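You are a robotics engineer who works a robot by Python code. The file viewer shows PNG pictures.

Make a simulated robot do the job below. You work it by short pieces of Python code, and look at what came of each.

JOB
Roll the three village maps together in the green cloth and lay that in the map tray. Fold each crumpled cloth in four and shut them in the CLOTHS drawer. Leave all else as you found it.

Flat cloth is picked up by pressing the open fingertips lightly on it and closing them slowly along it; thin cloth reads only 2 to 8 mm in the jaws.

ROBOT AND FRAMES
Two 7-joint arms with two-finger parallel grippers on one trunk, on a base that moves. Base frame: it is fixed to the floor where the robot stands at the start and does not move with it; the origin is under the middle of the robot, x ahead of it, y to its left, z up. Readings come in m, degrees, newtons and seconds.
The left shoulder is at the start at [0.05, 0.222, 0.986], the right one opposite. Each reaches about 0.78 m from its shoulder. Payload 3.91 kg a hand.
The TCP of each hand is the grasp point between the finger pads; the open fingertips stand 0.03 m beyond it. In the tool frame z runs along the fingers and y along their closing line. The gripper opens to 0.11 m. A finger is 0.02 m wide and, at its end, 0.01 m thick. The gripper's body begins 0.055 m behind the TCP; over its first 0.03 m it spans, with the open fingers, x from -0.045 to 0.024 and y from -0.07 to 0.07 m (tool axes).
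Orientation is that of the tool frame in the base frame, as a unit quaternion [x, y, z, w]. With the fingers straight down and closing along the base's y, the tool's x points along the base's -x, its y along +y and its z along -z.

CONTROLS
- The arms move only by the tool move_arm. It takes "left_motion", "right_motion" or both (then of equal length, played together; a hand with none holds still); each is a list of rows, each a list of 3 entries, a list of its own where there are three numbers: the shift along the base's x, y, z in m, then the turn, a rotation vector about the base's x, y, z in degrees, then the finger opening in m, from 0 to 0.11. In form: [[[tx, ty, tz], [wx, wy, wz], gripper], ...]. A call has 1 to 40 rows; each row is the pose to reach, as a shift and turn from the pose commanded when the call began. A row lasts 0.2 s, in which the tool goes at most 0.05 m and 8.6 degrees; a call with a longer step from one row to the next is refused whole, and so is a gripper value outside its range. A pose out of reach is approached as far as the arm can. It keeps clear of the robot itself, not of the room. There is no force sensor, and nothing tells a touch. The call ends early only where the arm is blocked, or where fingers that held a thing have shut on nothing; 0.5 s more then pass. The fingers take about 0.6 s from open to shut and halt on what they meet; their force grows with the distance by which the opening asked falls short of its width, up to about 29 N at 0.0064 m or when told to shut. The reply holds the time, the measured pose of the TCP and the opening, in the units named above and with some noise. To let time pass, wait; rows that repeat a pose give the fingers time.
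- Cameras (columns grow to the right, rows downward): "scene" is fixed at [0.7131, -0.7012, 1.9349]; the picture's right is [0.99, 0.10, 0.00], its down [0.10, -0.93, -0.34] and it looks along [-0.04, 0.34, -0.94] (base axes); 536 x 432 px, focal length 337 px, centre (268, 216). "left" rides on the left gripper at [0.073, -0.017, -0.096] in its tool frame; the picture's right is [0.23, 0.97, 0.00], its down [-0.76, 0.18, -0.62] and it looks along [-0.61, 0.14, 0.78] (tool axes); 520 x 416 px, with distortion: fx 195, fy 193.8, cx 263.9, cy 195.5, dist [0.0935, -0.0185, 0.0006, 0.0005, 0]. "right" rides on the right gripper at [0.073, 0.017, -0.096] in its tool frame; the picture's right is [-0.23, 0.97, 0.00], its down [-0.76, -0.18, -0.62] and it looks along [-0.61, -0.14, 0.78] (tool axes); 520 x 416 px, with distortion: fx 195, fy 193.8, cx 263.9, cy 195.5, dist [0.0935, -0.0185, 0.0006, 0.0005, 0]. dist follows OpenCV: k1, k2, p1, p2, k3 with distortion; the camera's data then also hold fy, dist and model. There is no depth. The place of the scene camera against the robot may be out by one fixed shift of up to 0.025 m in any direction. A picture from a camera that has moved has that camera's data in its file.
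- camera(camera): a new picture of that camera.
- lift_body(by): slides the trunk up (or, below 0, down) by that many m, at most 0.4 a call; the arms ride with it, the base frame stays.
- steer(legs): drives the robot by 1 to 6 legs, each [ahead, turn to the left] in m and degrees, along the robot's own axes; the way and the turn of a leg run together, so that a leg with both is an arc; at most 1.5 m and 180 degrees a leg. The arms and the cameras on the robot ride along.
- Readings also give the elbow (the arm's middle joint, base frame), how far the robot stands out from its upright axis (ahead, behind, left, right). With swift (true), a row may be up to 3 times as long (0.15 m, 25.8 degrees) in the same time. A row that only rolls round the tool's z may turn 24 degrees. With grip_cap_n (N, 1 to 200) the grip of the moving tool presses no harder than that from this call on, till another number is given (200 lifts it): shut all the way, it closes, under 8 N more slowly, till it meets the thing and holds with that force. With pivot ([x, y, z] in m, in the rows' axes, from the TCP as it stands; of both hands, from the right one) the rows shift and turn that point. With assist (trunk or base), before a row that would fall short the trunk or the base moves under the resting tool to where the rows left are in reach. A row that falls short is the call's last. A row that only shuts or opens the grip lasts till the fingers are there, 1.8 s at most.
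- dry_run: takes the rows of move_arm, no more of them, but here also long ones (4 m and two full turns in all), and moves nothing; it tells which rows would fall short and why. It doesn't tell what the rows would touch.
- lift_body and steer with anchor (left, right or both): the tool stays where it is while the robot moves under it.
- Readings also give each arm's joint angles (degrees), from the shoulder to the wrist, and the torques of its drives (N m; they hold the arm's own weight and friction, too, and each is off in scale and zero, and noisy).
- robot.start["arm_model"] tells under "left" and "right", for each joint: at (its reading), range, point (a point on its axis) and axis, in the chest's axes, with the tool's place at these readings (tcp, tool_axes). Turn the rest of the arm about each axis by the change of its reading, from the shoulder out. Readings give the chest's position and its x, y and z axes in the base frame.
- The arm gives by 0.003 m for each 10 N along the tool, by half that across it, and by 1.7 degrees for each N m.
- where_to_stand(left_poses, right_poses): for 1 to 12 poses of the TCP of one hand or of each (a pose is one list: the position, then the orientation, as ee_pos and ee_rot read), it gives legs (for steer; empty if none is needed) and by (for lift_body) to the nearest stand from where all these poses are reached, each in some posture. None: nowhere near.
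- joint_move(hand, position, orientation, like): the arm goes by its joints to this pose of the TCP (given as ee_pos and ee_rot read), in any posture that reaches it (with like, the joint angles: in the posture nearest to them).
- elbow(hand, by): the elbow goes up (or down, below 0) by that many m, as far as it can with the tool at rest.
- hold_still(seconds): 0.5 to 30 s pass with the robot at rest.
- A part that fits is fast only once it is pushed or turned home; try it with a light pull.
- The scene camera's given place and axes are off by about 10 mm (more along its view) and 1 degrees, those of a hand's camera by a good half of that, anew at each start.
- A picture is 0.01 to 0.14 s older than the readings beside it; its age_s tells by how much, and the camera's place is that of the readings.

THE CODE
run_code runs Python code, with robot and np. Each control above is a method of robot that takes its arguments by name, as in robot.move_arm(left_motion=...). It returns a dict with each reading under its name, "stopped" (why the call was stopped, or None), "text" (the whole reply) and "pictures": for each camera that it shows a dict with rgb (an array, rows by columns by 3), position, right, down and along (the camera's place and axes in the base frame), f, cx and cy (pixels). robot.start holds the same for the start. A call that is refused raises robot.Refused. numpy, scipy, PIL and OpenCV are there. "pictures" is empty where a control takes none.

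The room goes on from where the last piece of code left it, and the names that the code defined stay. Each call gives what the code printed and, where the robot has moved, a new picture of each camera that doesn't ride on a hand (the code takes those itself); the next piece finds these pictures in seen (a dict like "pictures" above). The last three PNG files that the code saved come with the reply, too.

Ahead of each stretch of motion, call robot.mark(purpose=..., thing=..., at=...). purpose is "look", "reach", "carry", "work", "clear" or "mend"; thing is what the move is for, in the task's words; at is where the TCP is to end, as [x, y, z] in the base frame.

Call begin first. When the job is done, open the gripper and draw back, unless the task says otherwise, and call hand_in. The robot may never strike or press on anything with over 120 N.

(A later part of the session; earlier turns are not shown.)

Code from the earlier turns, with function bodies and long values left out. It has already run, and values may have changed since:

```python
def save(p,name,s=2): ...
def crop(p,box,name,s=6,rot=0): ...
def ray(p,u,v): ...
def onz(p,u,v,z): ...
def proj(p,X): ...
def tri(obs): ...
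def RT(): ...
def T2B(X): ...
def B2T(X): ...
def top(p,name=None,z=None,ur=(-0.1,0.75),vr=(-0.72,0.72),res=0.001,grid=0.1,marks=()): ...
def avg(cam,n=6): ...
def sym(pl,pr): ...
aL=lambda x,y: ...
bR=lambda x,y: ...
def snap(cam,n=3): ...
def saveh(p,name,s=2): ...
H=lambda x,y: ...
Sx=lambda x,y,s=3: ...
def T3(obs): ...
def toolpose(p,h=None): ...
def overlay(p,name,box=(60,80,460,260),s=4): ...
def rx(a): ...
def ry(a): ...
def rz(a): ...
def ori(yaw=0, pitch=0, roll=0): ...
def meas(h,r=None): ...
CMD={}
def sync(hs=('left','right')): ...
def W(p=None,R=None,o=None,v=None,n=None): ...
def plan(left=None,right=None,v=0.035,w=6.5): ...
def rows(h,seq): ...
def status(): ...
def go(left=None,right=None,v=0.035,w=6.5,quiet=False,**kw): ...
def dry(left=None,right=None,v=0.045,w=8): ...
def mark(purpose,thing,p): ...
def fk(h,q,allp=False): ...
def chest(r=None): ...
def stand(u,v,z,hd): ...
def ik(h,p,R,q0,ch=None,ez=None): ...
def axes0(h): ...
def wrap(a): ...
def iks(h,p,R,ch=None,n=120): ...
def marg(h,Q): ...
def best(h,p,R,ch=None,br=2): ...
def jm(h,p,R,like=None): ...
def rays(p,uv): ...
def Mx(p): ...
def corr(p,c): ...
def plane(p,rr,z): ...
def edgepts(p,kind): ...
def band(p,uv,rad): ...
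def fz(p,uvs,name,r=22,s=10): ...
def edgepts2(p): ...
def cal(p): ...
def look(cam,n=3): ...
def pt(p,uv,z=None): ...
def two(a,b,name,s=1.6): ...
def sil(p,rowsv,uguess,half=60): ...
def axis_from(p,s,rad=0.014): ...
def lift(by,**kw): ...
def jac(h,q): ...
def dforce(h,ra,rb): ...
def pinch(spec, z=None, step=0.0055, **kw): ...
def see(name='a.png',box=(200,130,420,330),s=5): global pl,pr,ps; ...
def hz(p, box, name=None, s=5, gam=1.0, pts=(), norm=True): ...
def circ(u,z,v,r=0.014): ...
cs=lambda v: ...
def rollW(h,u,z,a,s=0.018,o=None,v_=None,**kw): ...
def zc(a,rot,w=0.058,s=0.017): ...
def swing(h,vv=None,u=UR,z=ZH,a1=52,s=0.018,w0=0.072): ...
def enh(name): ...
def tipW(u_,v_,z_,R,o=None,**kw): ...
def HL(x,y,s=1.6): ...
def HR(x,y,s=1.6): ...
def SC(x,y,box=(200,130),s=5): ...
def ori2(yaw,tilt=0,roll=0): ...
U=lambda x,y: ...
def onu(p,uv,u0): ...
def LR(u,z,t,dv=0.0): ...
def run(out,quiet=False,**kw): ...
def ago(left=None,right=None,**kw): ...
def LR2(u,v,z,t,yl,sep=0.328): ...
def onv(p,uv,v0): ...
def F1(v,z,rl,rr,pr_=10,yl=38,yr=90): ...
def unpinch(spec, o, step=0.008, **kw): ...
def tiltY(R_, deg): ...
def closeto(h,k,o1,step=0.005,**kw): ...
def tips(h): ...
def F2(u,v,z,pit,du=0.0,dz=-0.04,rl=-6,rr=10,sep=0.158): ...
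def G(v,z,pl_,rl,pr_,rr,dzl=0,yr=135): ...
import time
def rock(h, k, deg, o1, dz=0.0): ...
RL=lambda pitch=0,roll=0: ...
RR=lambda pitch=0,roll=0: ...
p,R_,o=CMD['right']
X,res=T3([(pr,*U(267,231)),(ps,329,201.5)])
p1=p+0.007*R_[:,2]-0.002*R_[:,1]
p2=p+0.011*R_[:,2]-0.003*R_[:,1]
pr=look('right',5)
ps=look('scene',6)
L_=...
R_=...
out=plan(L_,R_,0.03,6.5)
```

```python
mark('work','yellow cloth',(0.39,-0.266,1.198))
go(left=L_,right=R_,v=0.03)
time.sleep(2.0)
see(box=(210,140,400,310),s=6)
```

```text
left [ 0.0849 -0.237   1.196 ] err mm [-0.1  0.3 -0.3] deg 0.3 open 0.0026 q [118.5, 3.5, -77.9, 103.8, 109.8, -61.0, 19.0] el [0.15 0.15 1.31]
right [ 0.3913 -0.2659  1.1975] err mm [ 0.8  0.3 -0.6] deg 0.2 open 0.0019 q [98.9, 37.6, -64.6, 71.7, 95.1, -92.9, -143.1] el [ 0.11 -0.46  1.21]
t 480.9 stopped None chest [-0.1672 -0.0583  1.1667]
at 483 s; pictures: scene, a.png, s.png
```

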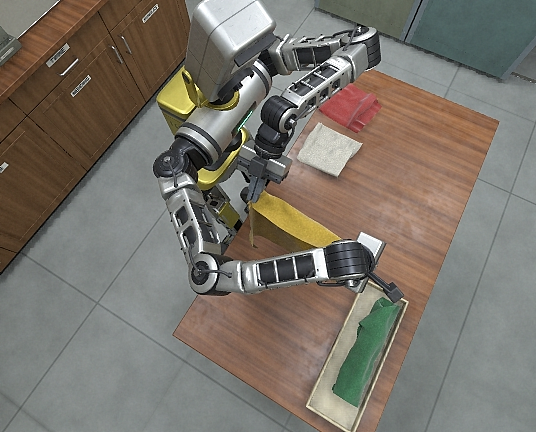

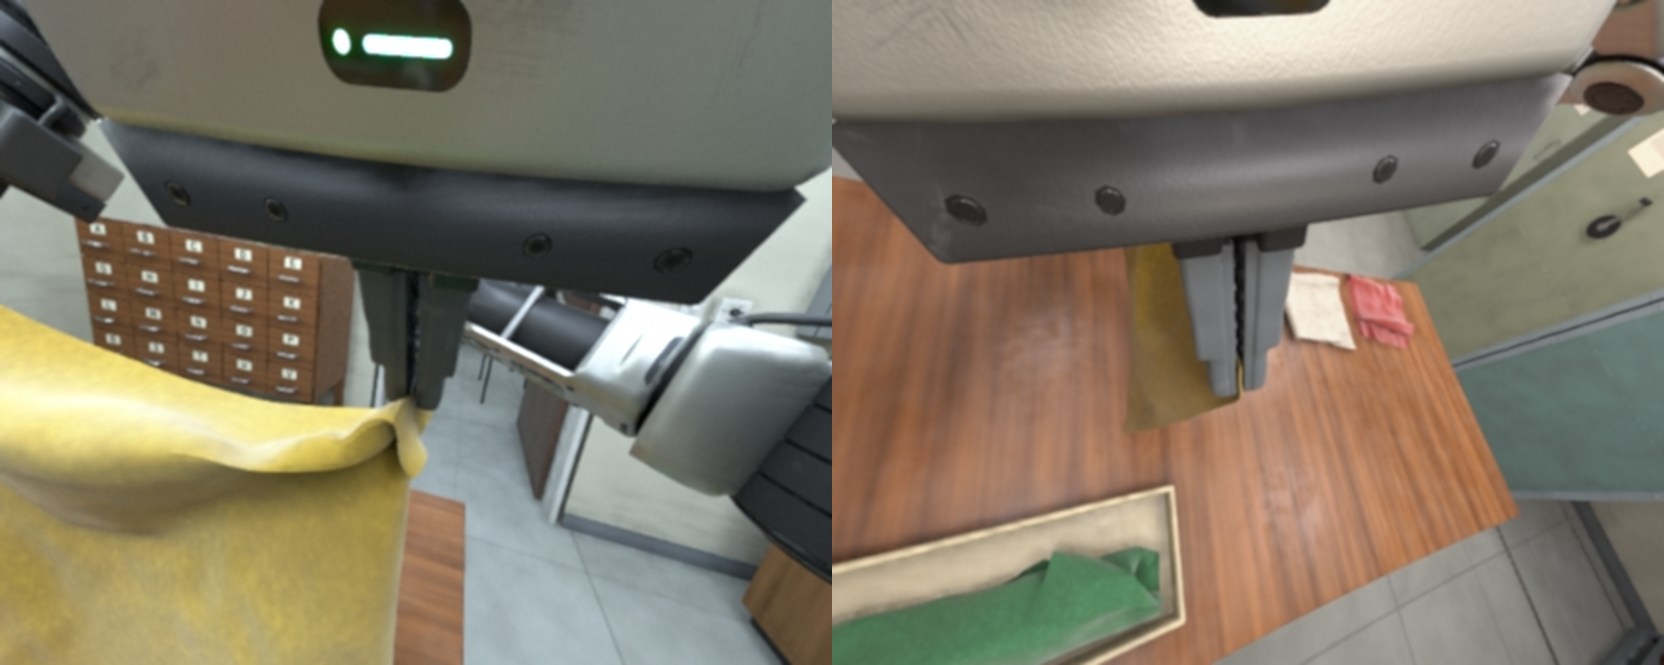

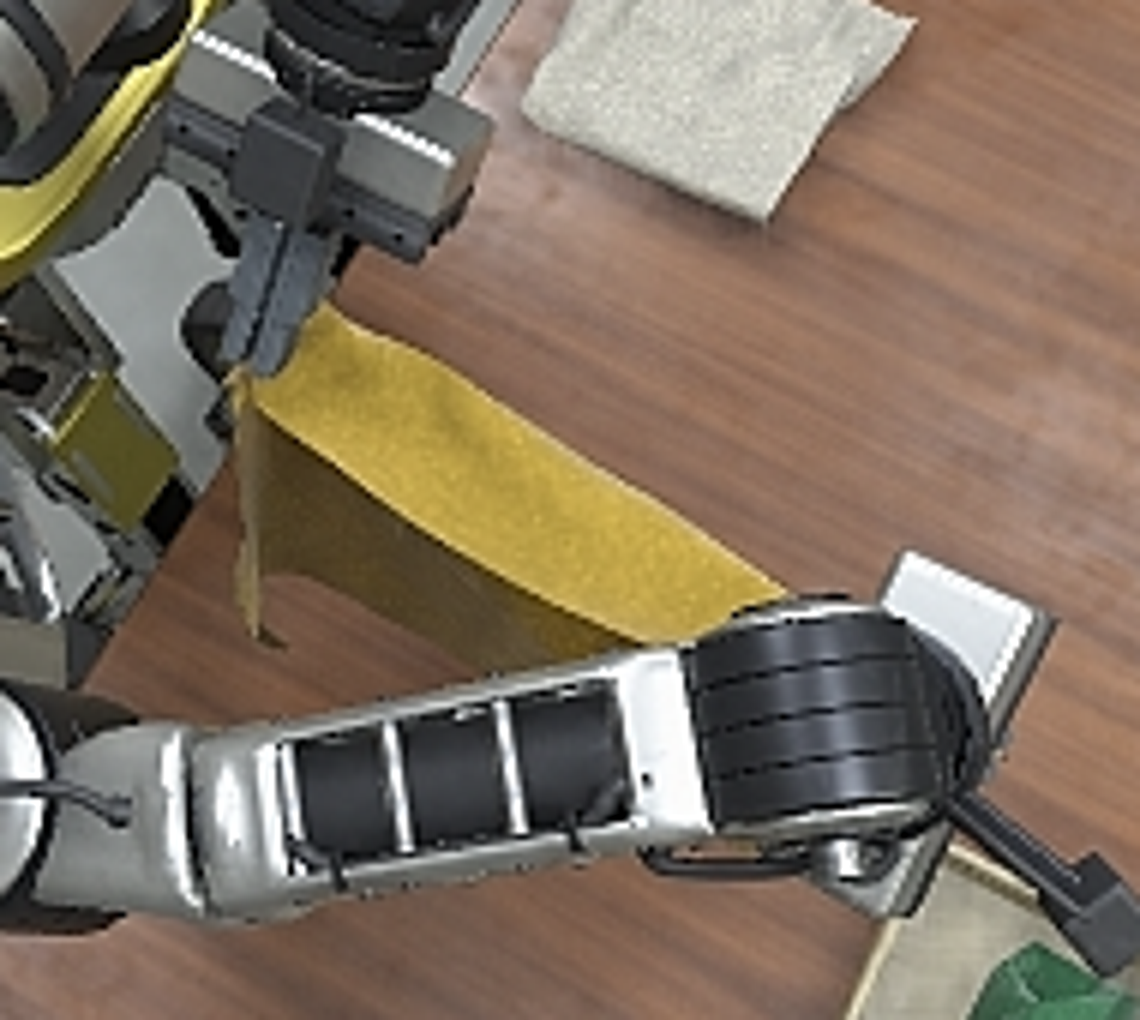

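```python
ps=look('scene',8); hz(ps,(235,185,305,260),'z3.png',s=14,gam=0.7)
pr=look('right',4); hz(pr,(160,140,290,300),'z.png',s=6,gam=0.7)
for z in (0.82,0.84):
    print(z,[np.round(pt(ps,(210+x/6-.5,140+y/6-.5),z)[:2],3).tolist() for x,y in ((285,647),(250,637),(235,600),(245,540),(265,578),(310,575),(380,615),(470,672))])
    print('  far',[np.round(pt(pr,U(x,y),z)[:2],3).tolist() for x,y in ((184,270),(186,240),(186,200),(185,160))])
```

```text
0.82 [[0.094, -0.276], [0.074, -0.281], [0.055, -0.266], [0.042, -0.233], [0.063, -0.247], [0.085, -0.232], [0.131, -0.233], [0.191, -0.237]]
  far [[0.366, -0.245], [0.296, -0.237], [0.188, -0.231], [0.063, -0.225]]
0.84 [[0.098, -0.28], [0.078, -0.285], [0.06, -0.271], [0.046, -0.238], [0.068, -0.252], [0.089, -0.238], [0.134, -0.238], [0.193, -0.242]]
  far [[0.369, -0.248], [0.302, -0.241], [0.199, -0.235], [0.078, -0.229]]
at 483 s; pictures: z3.png, z.png
```

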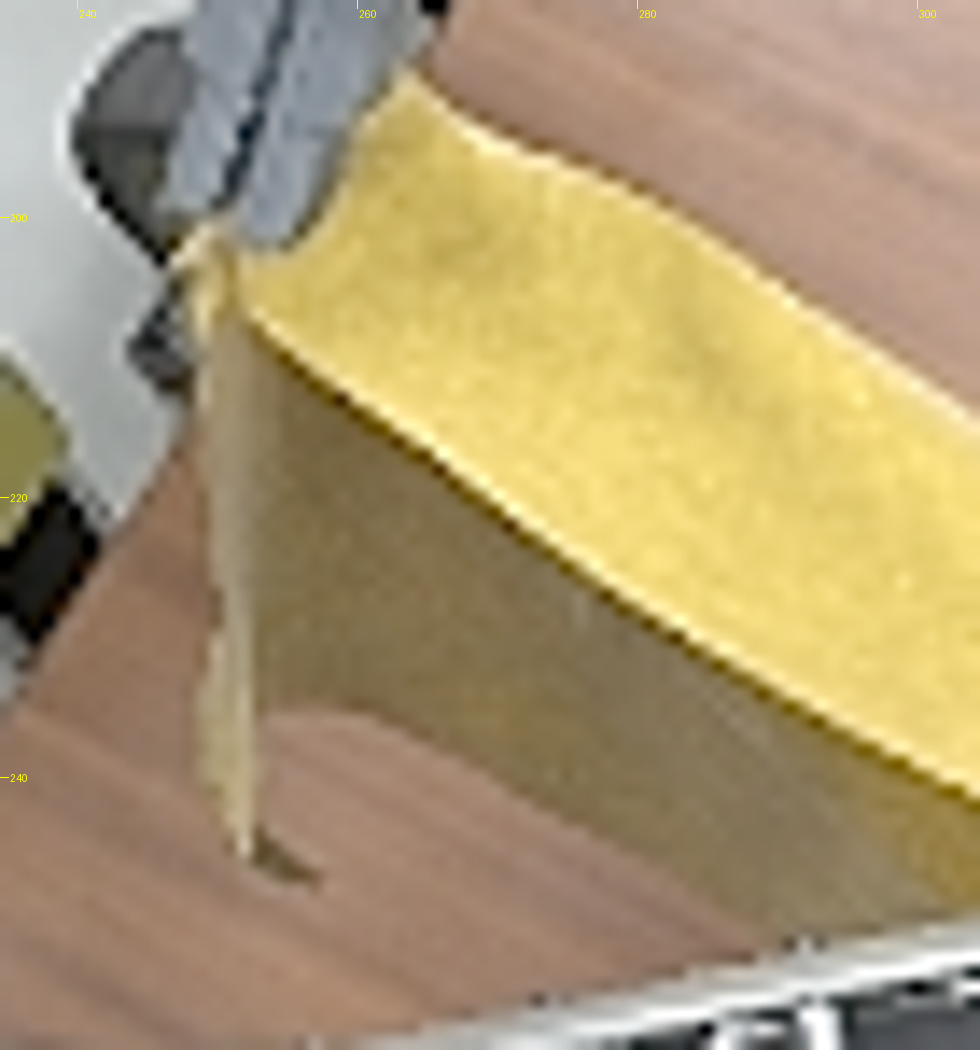

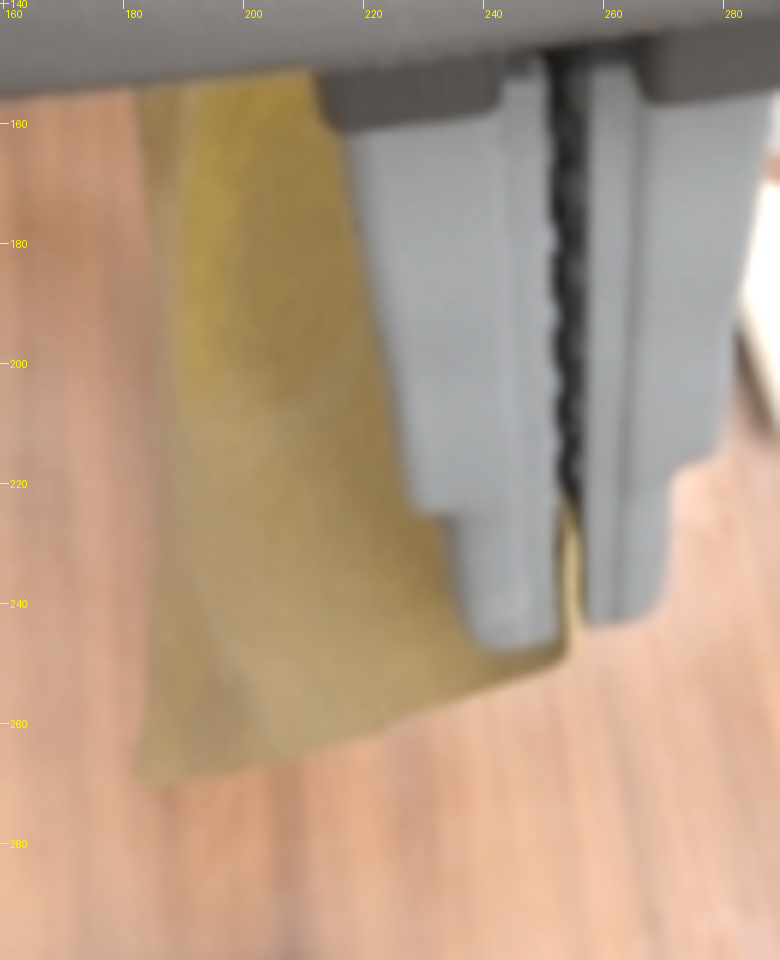

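```python
L_=[tipW(0.105,-0.25,1.158,RL(0,-35),0.0,v=0.018),tipW(0.135,-0.215,1.152,RL(0,-32),0.0,v=0.018)]
R_=[tipW(0.423,-0.25,1.168,ori(175,23,21),0.0),tipW(0.453,-0.215,1.158,ori(175,27,20),0.0)]
mark('work','yellow cloth',(0.135,-0.2,1.178))
ago(left=L_,right=R_)
time.sleep(1.0)
see(box=(210,140,400,310),s=6)
```

```text
4 rows; every row is in reach
left [ 0.1347 -0.1989  1.1774] err mm [-0.3  0.2 -0. ] deg 0.3 open 0.0026 q [114.5, 10.0, -80.4, 102.9, 111.9, -65.3, 9.2] el [0.16 0.19 1.29]
right [ 0.4408 -0.2253  1.183 ] err mm [ 0.6 -0.1 -0.1] deg 0.2 open 0.0019 q [98.6, 29.5, -68.4, 65.4, 88.0, -83.6, -144.6] el [ 0.14 -0.42  1.21]
t 484.4 stopped None chest [-0.1674 -0.0586  1.1669]
at 486 s; pictures: scene, a.png, s.png
```

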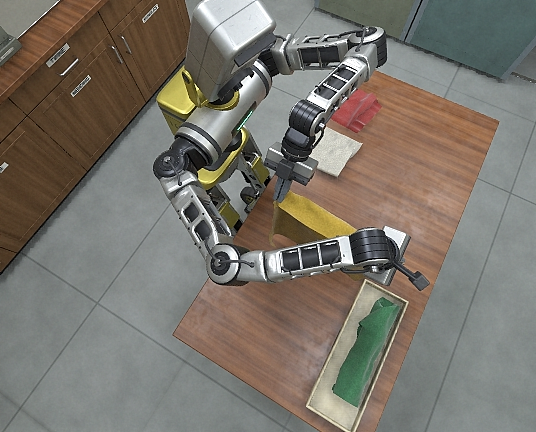

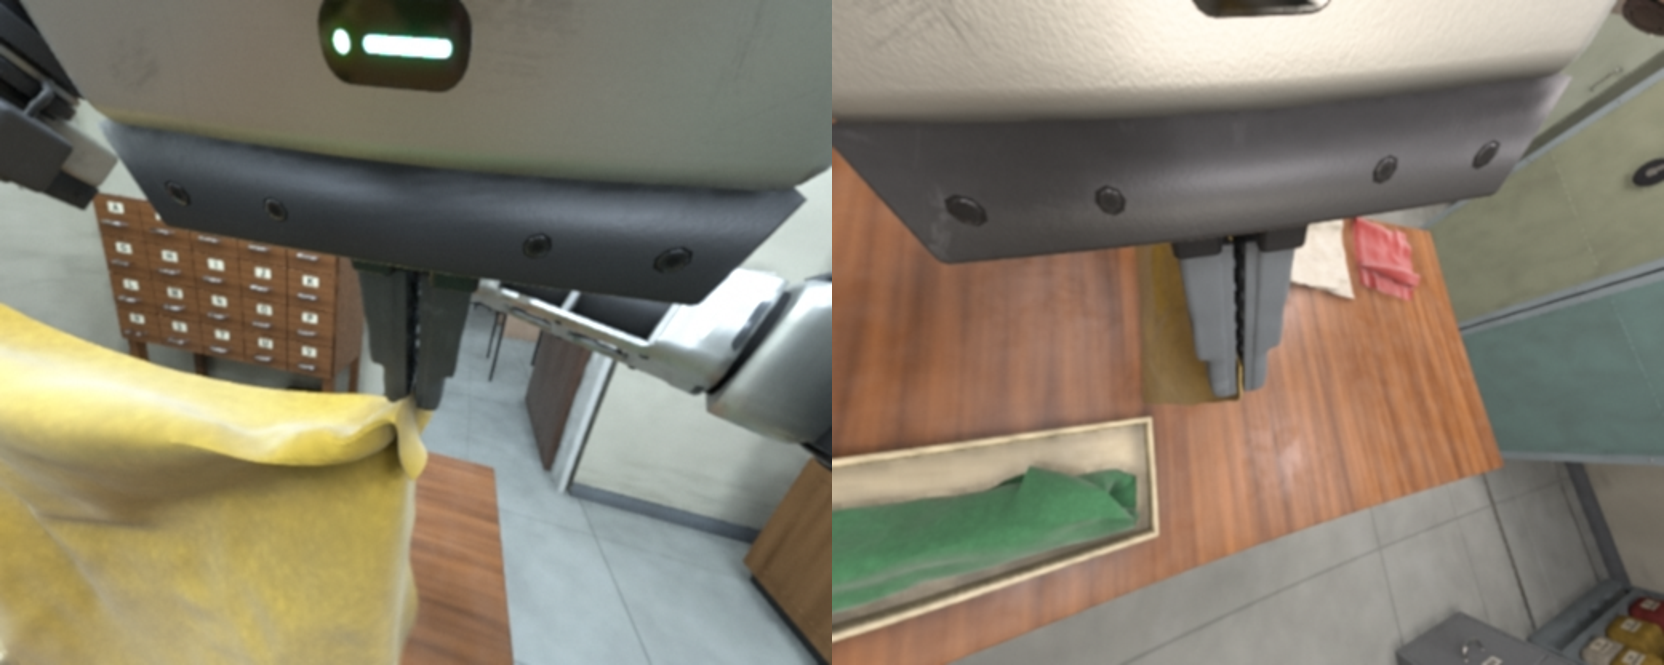

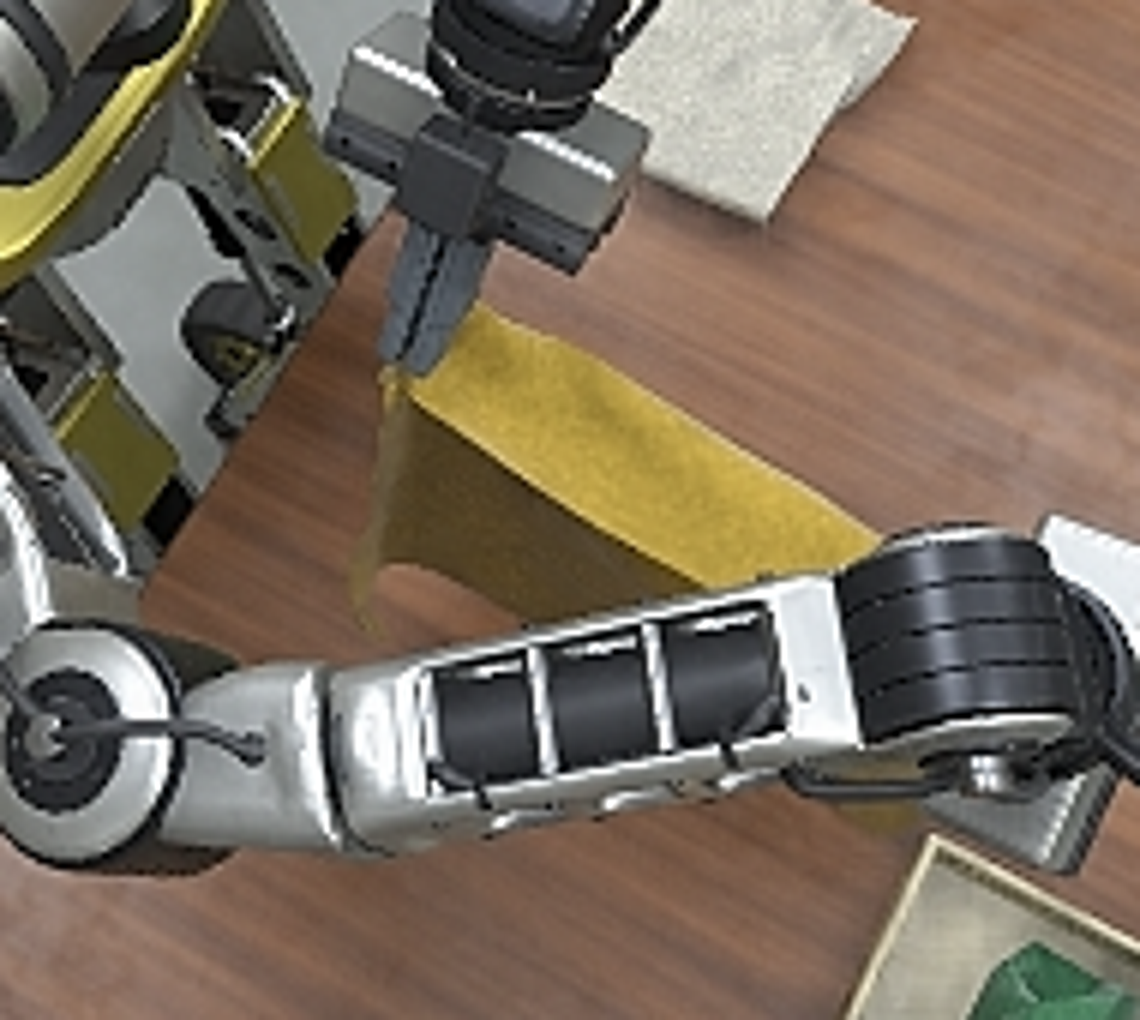

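```python
time.sleep(2)
ps=look('scene',8); pr=look('right',4); pl=look('left',4)
hz(ps,(255,190,375,290),'z3.png',s=9,gam=0.7); hz(pr,(160,140,290,300),'z.png',s=6,gam=0.7);
```

```text
at 488 s; pictures: z3.png, z.png
```

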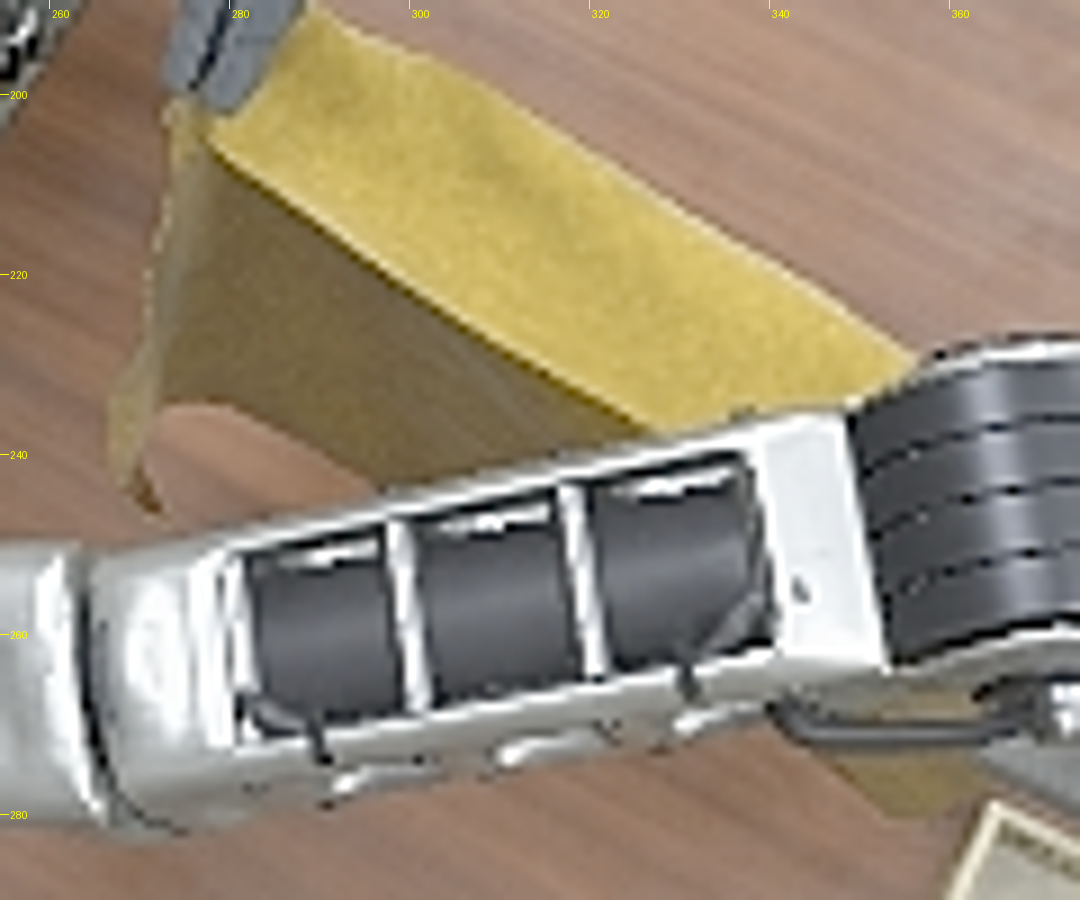

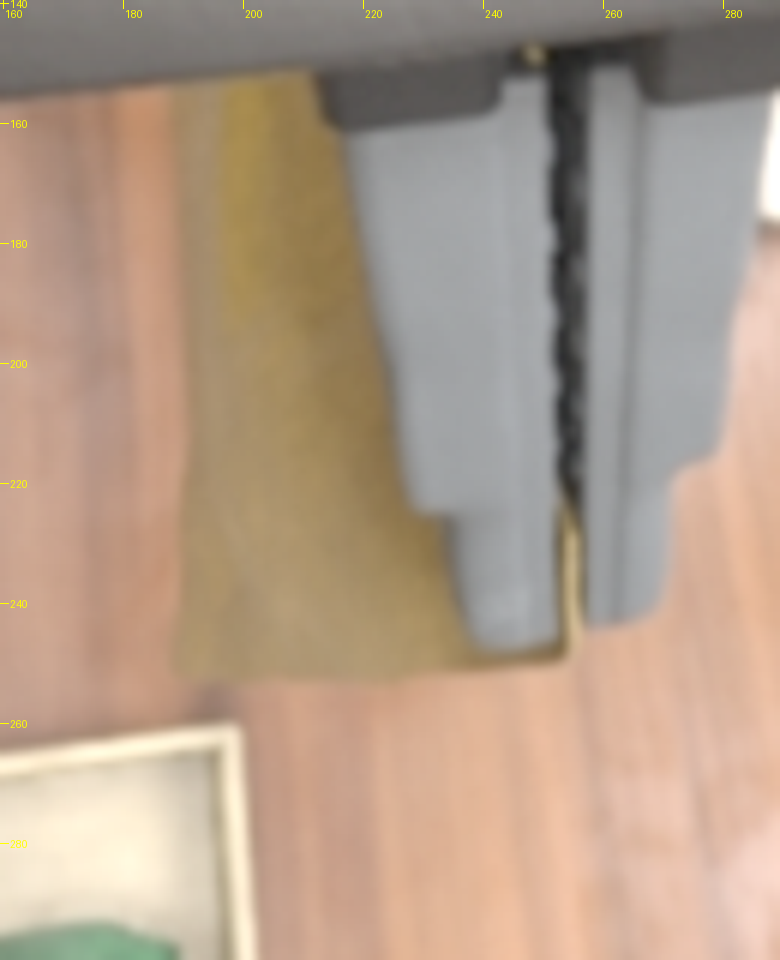

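```python
L_=[tipW(0.075,-0.245,1.155,RL(0,-35),0.0,v=0.02),tipW(0.062,-0.252,1.135,RL(0,-34),0.0,v=0.012),tipW(0.09,-0.235,1.112,RL(0,-32),0.0,v=0.015),tipW(0.125,-0.185,1.10,RL(0,-28),0.0,v=0.018)]
R_=[tipW(0.393,-0.245,1.16,ori(175,20,21),0.0),tipW(0.38,-0.252,1.15,ori(175,18,21),0.0),tipW(0.407,-0.235,1.138,ori(175,20,20),0.0),tipW(0.442,-0.185,1.12,ori(175,24,20),0.0)]
mark('mend','yellow cloth',(0.125,-0.17,1.126))
ago(left=L_,right=R_)
see(box=(210,140,400,310),s=6)
```

```text
12 rows; every row is in reach
left [ 0.1242 -0.1707  1.1272] err mm [-0.8  0.2  0.7] deg 0.2 open 0.0026 q [112.5, 13.5, -85.2, 111.8, 108.1, -63.6, 12.4] el [0.16 0.2  1.28]
right [ 0.4315 -0.1952  1.1453] err mm [ 1.   0.1 -0.5] deg 0.2 open 0.0019 q [94.5, 28.4, -69.0, 70.0, 86.7, -82.0, -139.5] el [ 0.14 -0.41  1.2 ]
t 490.4 stopped None chest [-0.1676 -0.0585  1.1687]
at 491 s; pictures: scene, a.png, s.png
```

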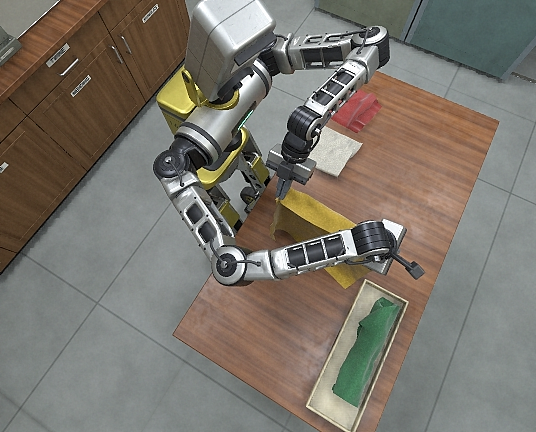

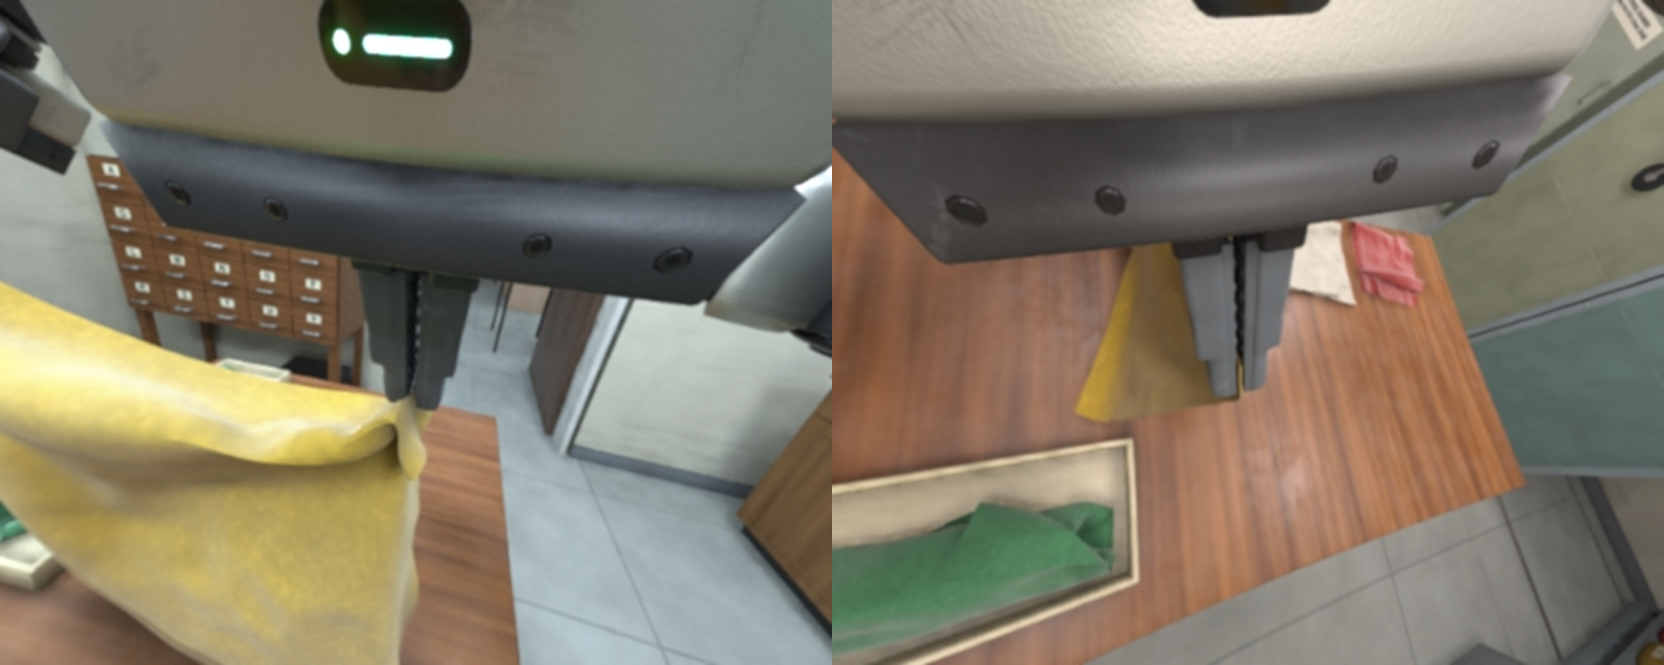

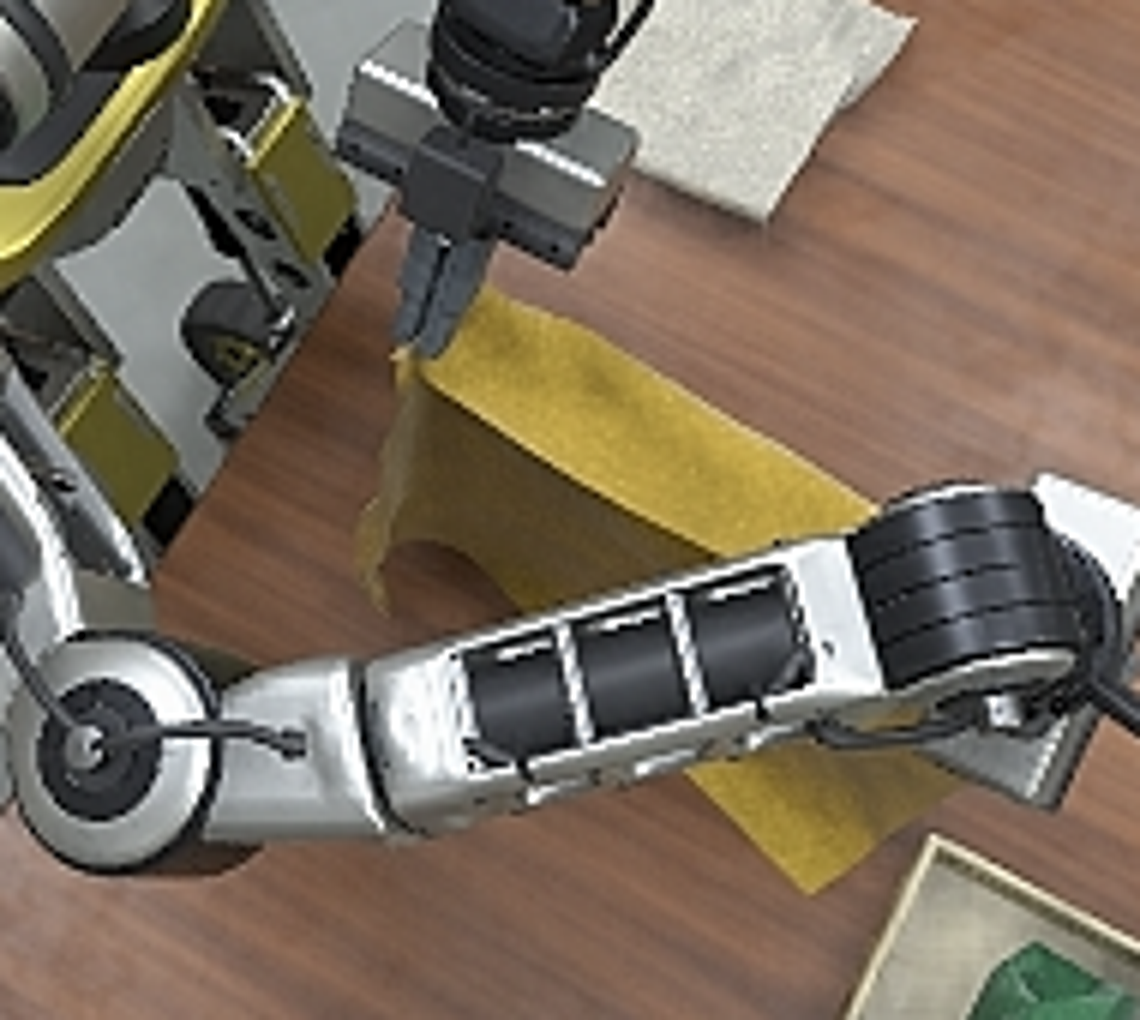

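```python
pl=look('left',8); hz(pl,(200,225,300,345),'z.png',s=9,gam=1.3)
ps=look('scene',12); hz(ps,(258,185,305,250),'z3.png',s=16,gam=0.8);
print(pt(ps,(210+810/6-.5,140+893/6-.5),0.798), pt(pr,U((1078-832)/1.6,412/1.6),0.798))
```

```text
[ 0.4109 -0.2486  0.798 ] [ 0.4034 -0.2456  0.798 ]
at 493 s; pictures: z.png, z3.png
```

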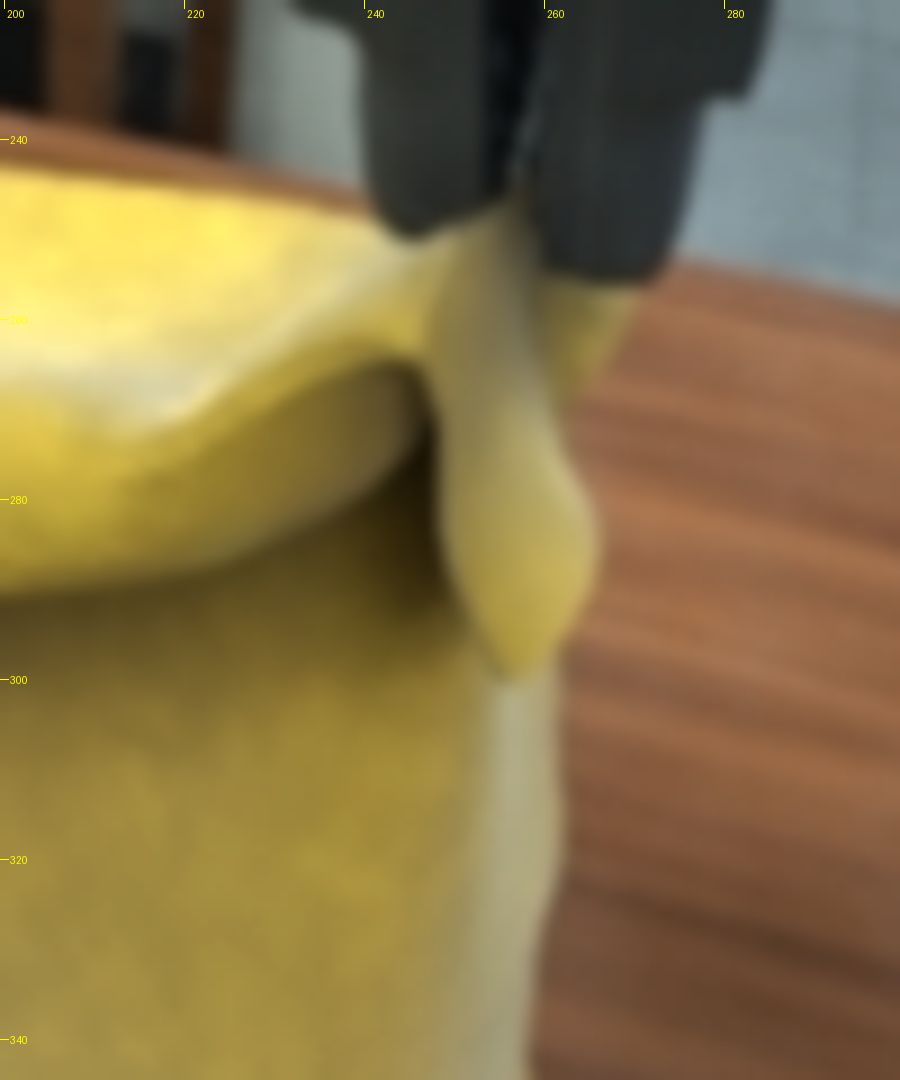

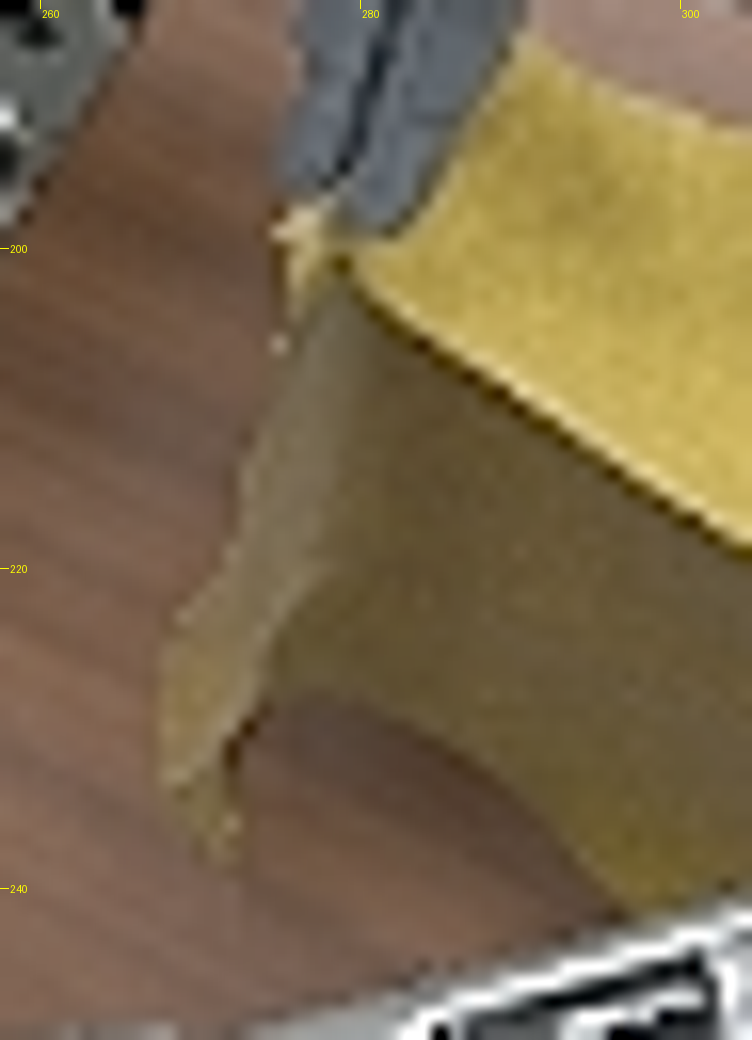

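```python
L_=[tipW(0.135,-0.15,1.10,ori(-80,8,-34),0.0),tipW(0.19,-0.11,1.07,ori(-65,28,-42),0.0),tipW(0.265,-0.09,1.02,ori2(-42,70),0.0)]
R_=[tipW(0.425,-0.175,1.20,ori(172,30,24),0.0),tipW(0.385,-0.16,1.29,ori(166,36,30),0.0),tipW(0.335,-0.15,1.322,ori(160,38,34),0.0)]
out=plan(L_,R_,0.028,6.5)
print([round(float(np.linalg.norm(a[0]+0.03*a[1][:,2]-b[0]-0.03*b[1][:,2])),3) for a,b in zip(out['left'],out['right'])])
dry(left=L_,right=R_);
```

```text
[0.313, 0.31, 0.307, 0.302, 0.299, 0.299, 0.297, 0.297, 0.3, 0.305, 0.311, 0.316]
10 rows; every row is in reach
at 493 s; pictures: scene
```

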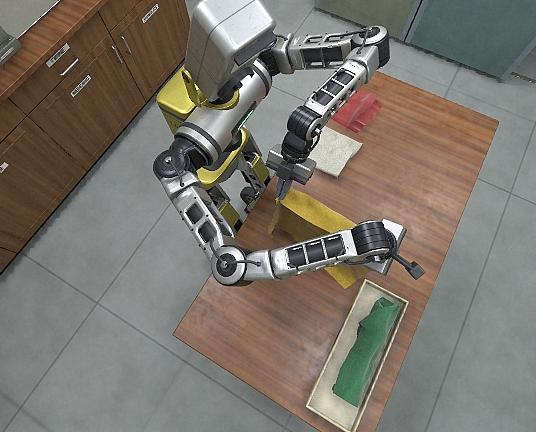

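```python
mark('mend','yellow cloth corner',(0.244,-0.071,1.03))
go(left=L_,right=R_,v=0.028,quiet=True)
p,Rl,o=CMD['left']
run({'left':[(p,Rl,0.015),(p-0.008*Rl[:,2],Rl,0.03),(p-0.022*Rl[:,2],Rl,0.034),(p-0.03*Rl[:,2],Rl,0.034)]})
time.sleep(2.5)
see(box=(250,140,400,300),s=6)
```

```text
left [ 0.2216 -0.0521  1.0411] err mm [-1.5  0.2  0.6] deg 0.3 open 0.0336 q [74.4, 45.6, -91.1, 141.9, 7.7, -58.8, 76.0] el [0.11 0.35 1.11]
right [ 0.3197 -0.1662  1.3413] err mm [ 0.   0.6 -0.3] deg 0.3 open 0.0019 q [109.5, 34.3, -57.0, 85.5, 96.9, -85.4, -114.3] el [ 0.11 -0.44  1.26]
t 497.0 stopped None chest [-0.1676 -0.0582  1.1662]
at 500 s; pictures: scene, a.png, s.png
```

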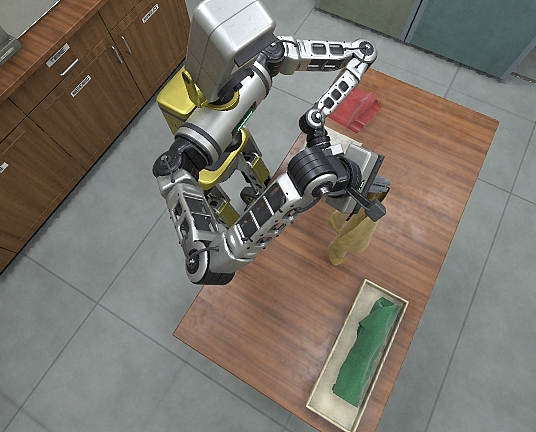

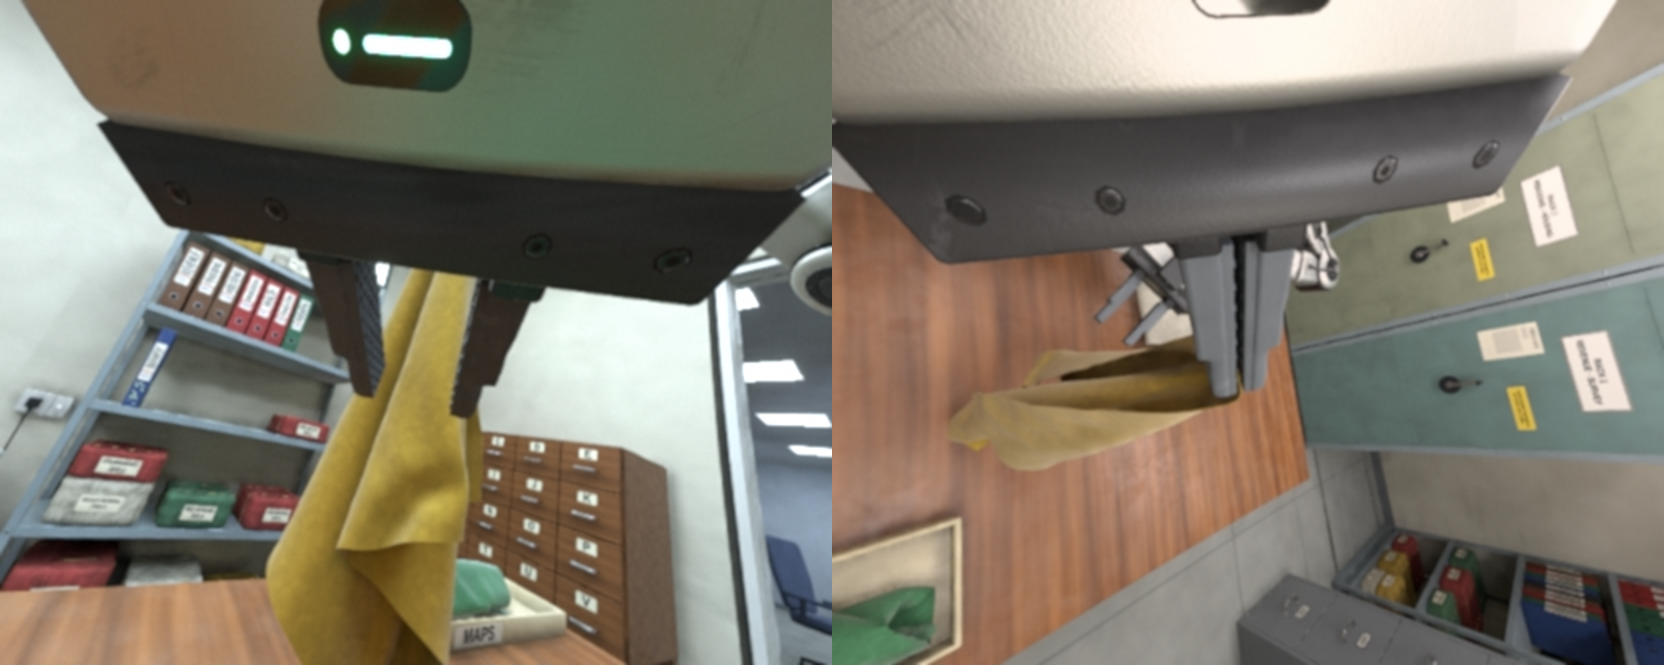

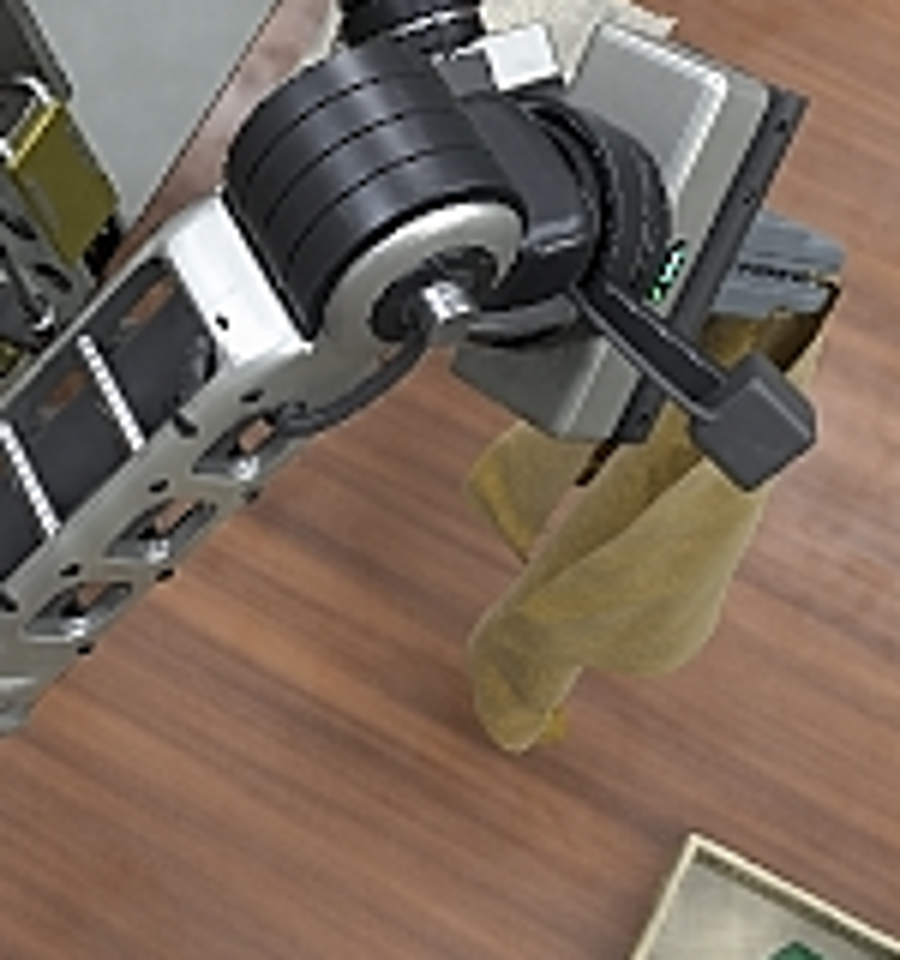

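```python
pl=look('left',6); hz(pl,(150,220,320,400),'z.png',s=6,gam=0.8)
pr=look('right',6); hz(pr,(60,190,260,310),'z2.png',s=6,gam=0.9)
for d in (0.15,0.18,0.21,0.24):
    c=B2T(pl['position']); X=onu(pl,U(211,342),0.3); dirn=(X-c)/np.linalg.norm(X-c); P_=c+d*dirn
    print(d,P_,np.array([519,415])-proj(pr,T2B(P_)[None])[0],proj(ps,T2B(P_)[None])[0], np.linalg.norm(P_-[0.335,-0.15,1.322]))
```

```text
0.15 [ 0.2531 -0.0577  0.9622] [166.4135 220.0226] [335.1178 200.1927] 0.38034448411341004
0.18 [ 0.2783 -0.072   0.9546] [159.4687 231.5275] [340.0625 208.5893] 0.3798591798949294
0.21 [ 0.3036 -0.0863  0.9469] [152.1456 243.5523] [345.026  217.0177] 0.38173821724501283
0.24 [ 0.3288 -0.1005  0.9393] [144.4048 256.1586] [350.0084 225.4782] 0.3859470643240506
at 501 s; pictures: z.png, z2.png
```

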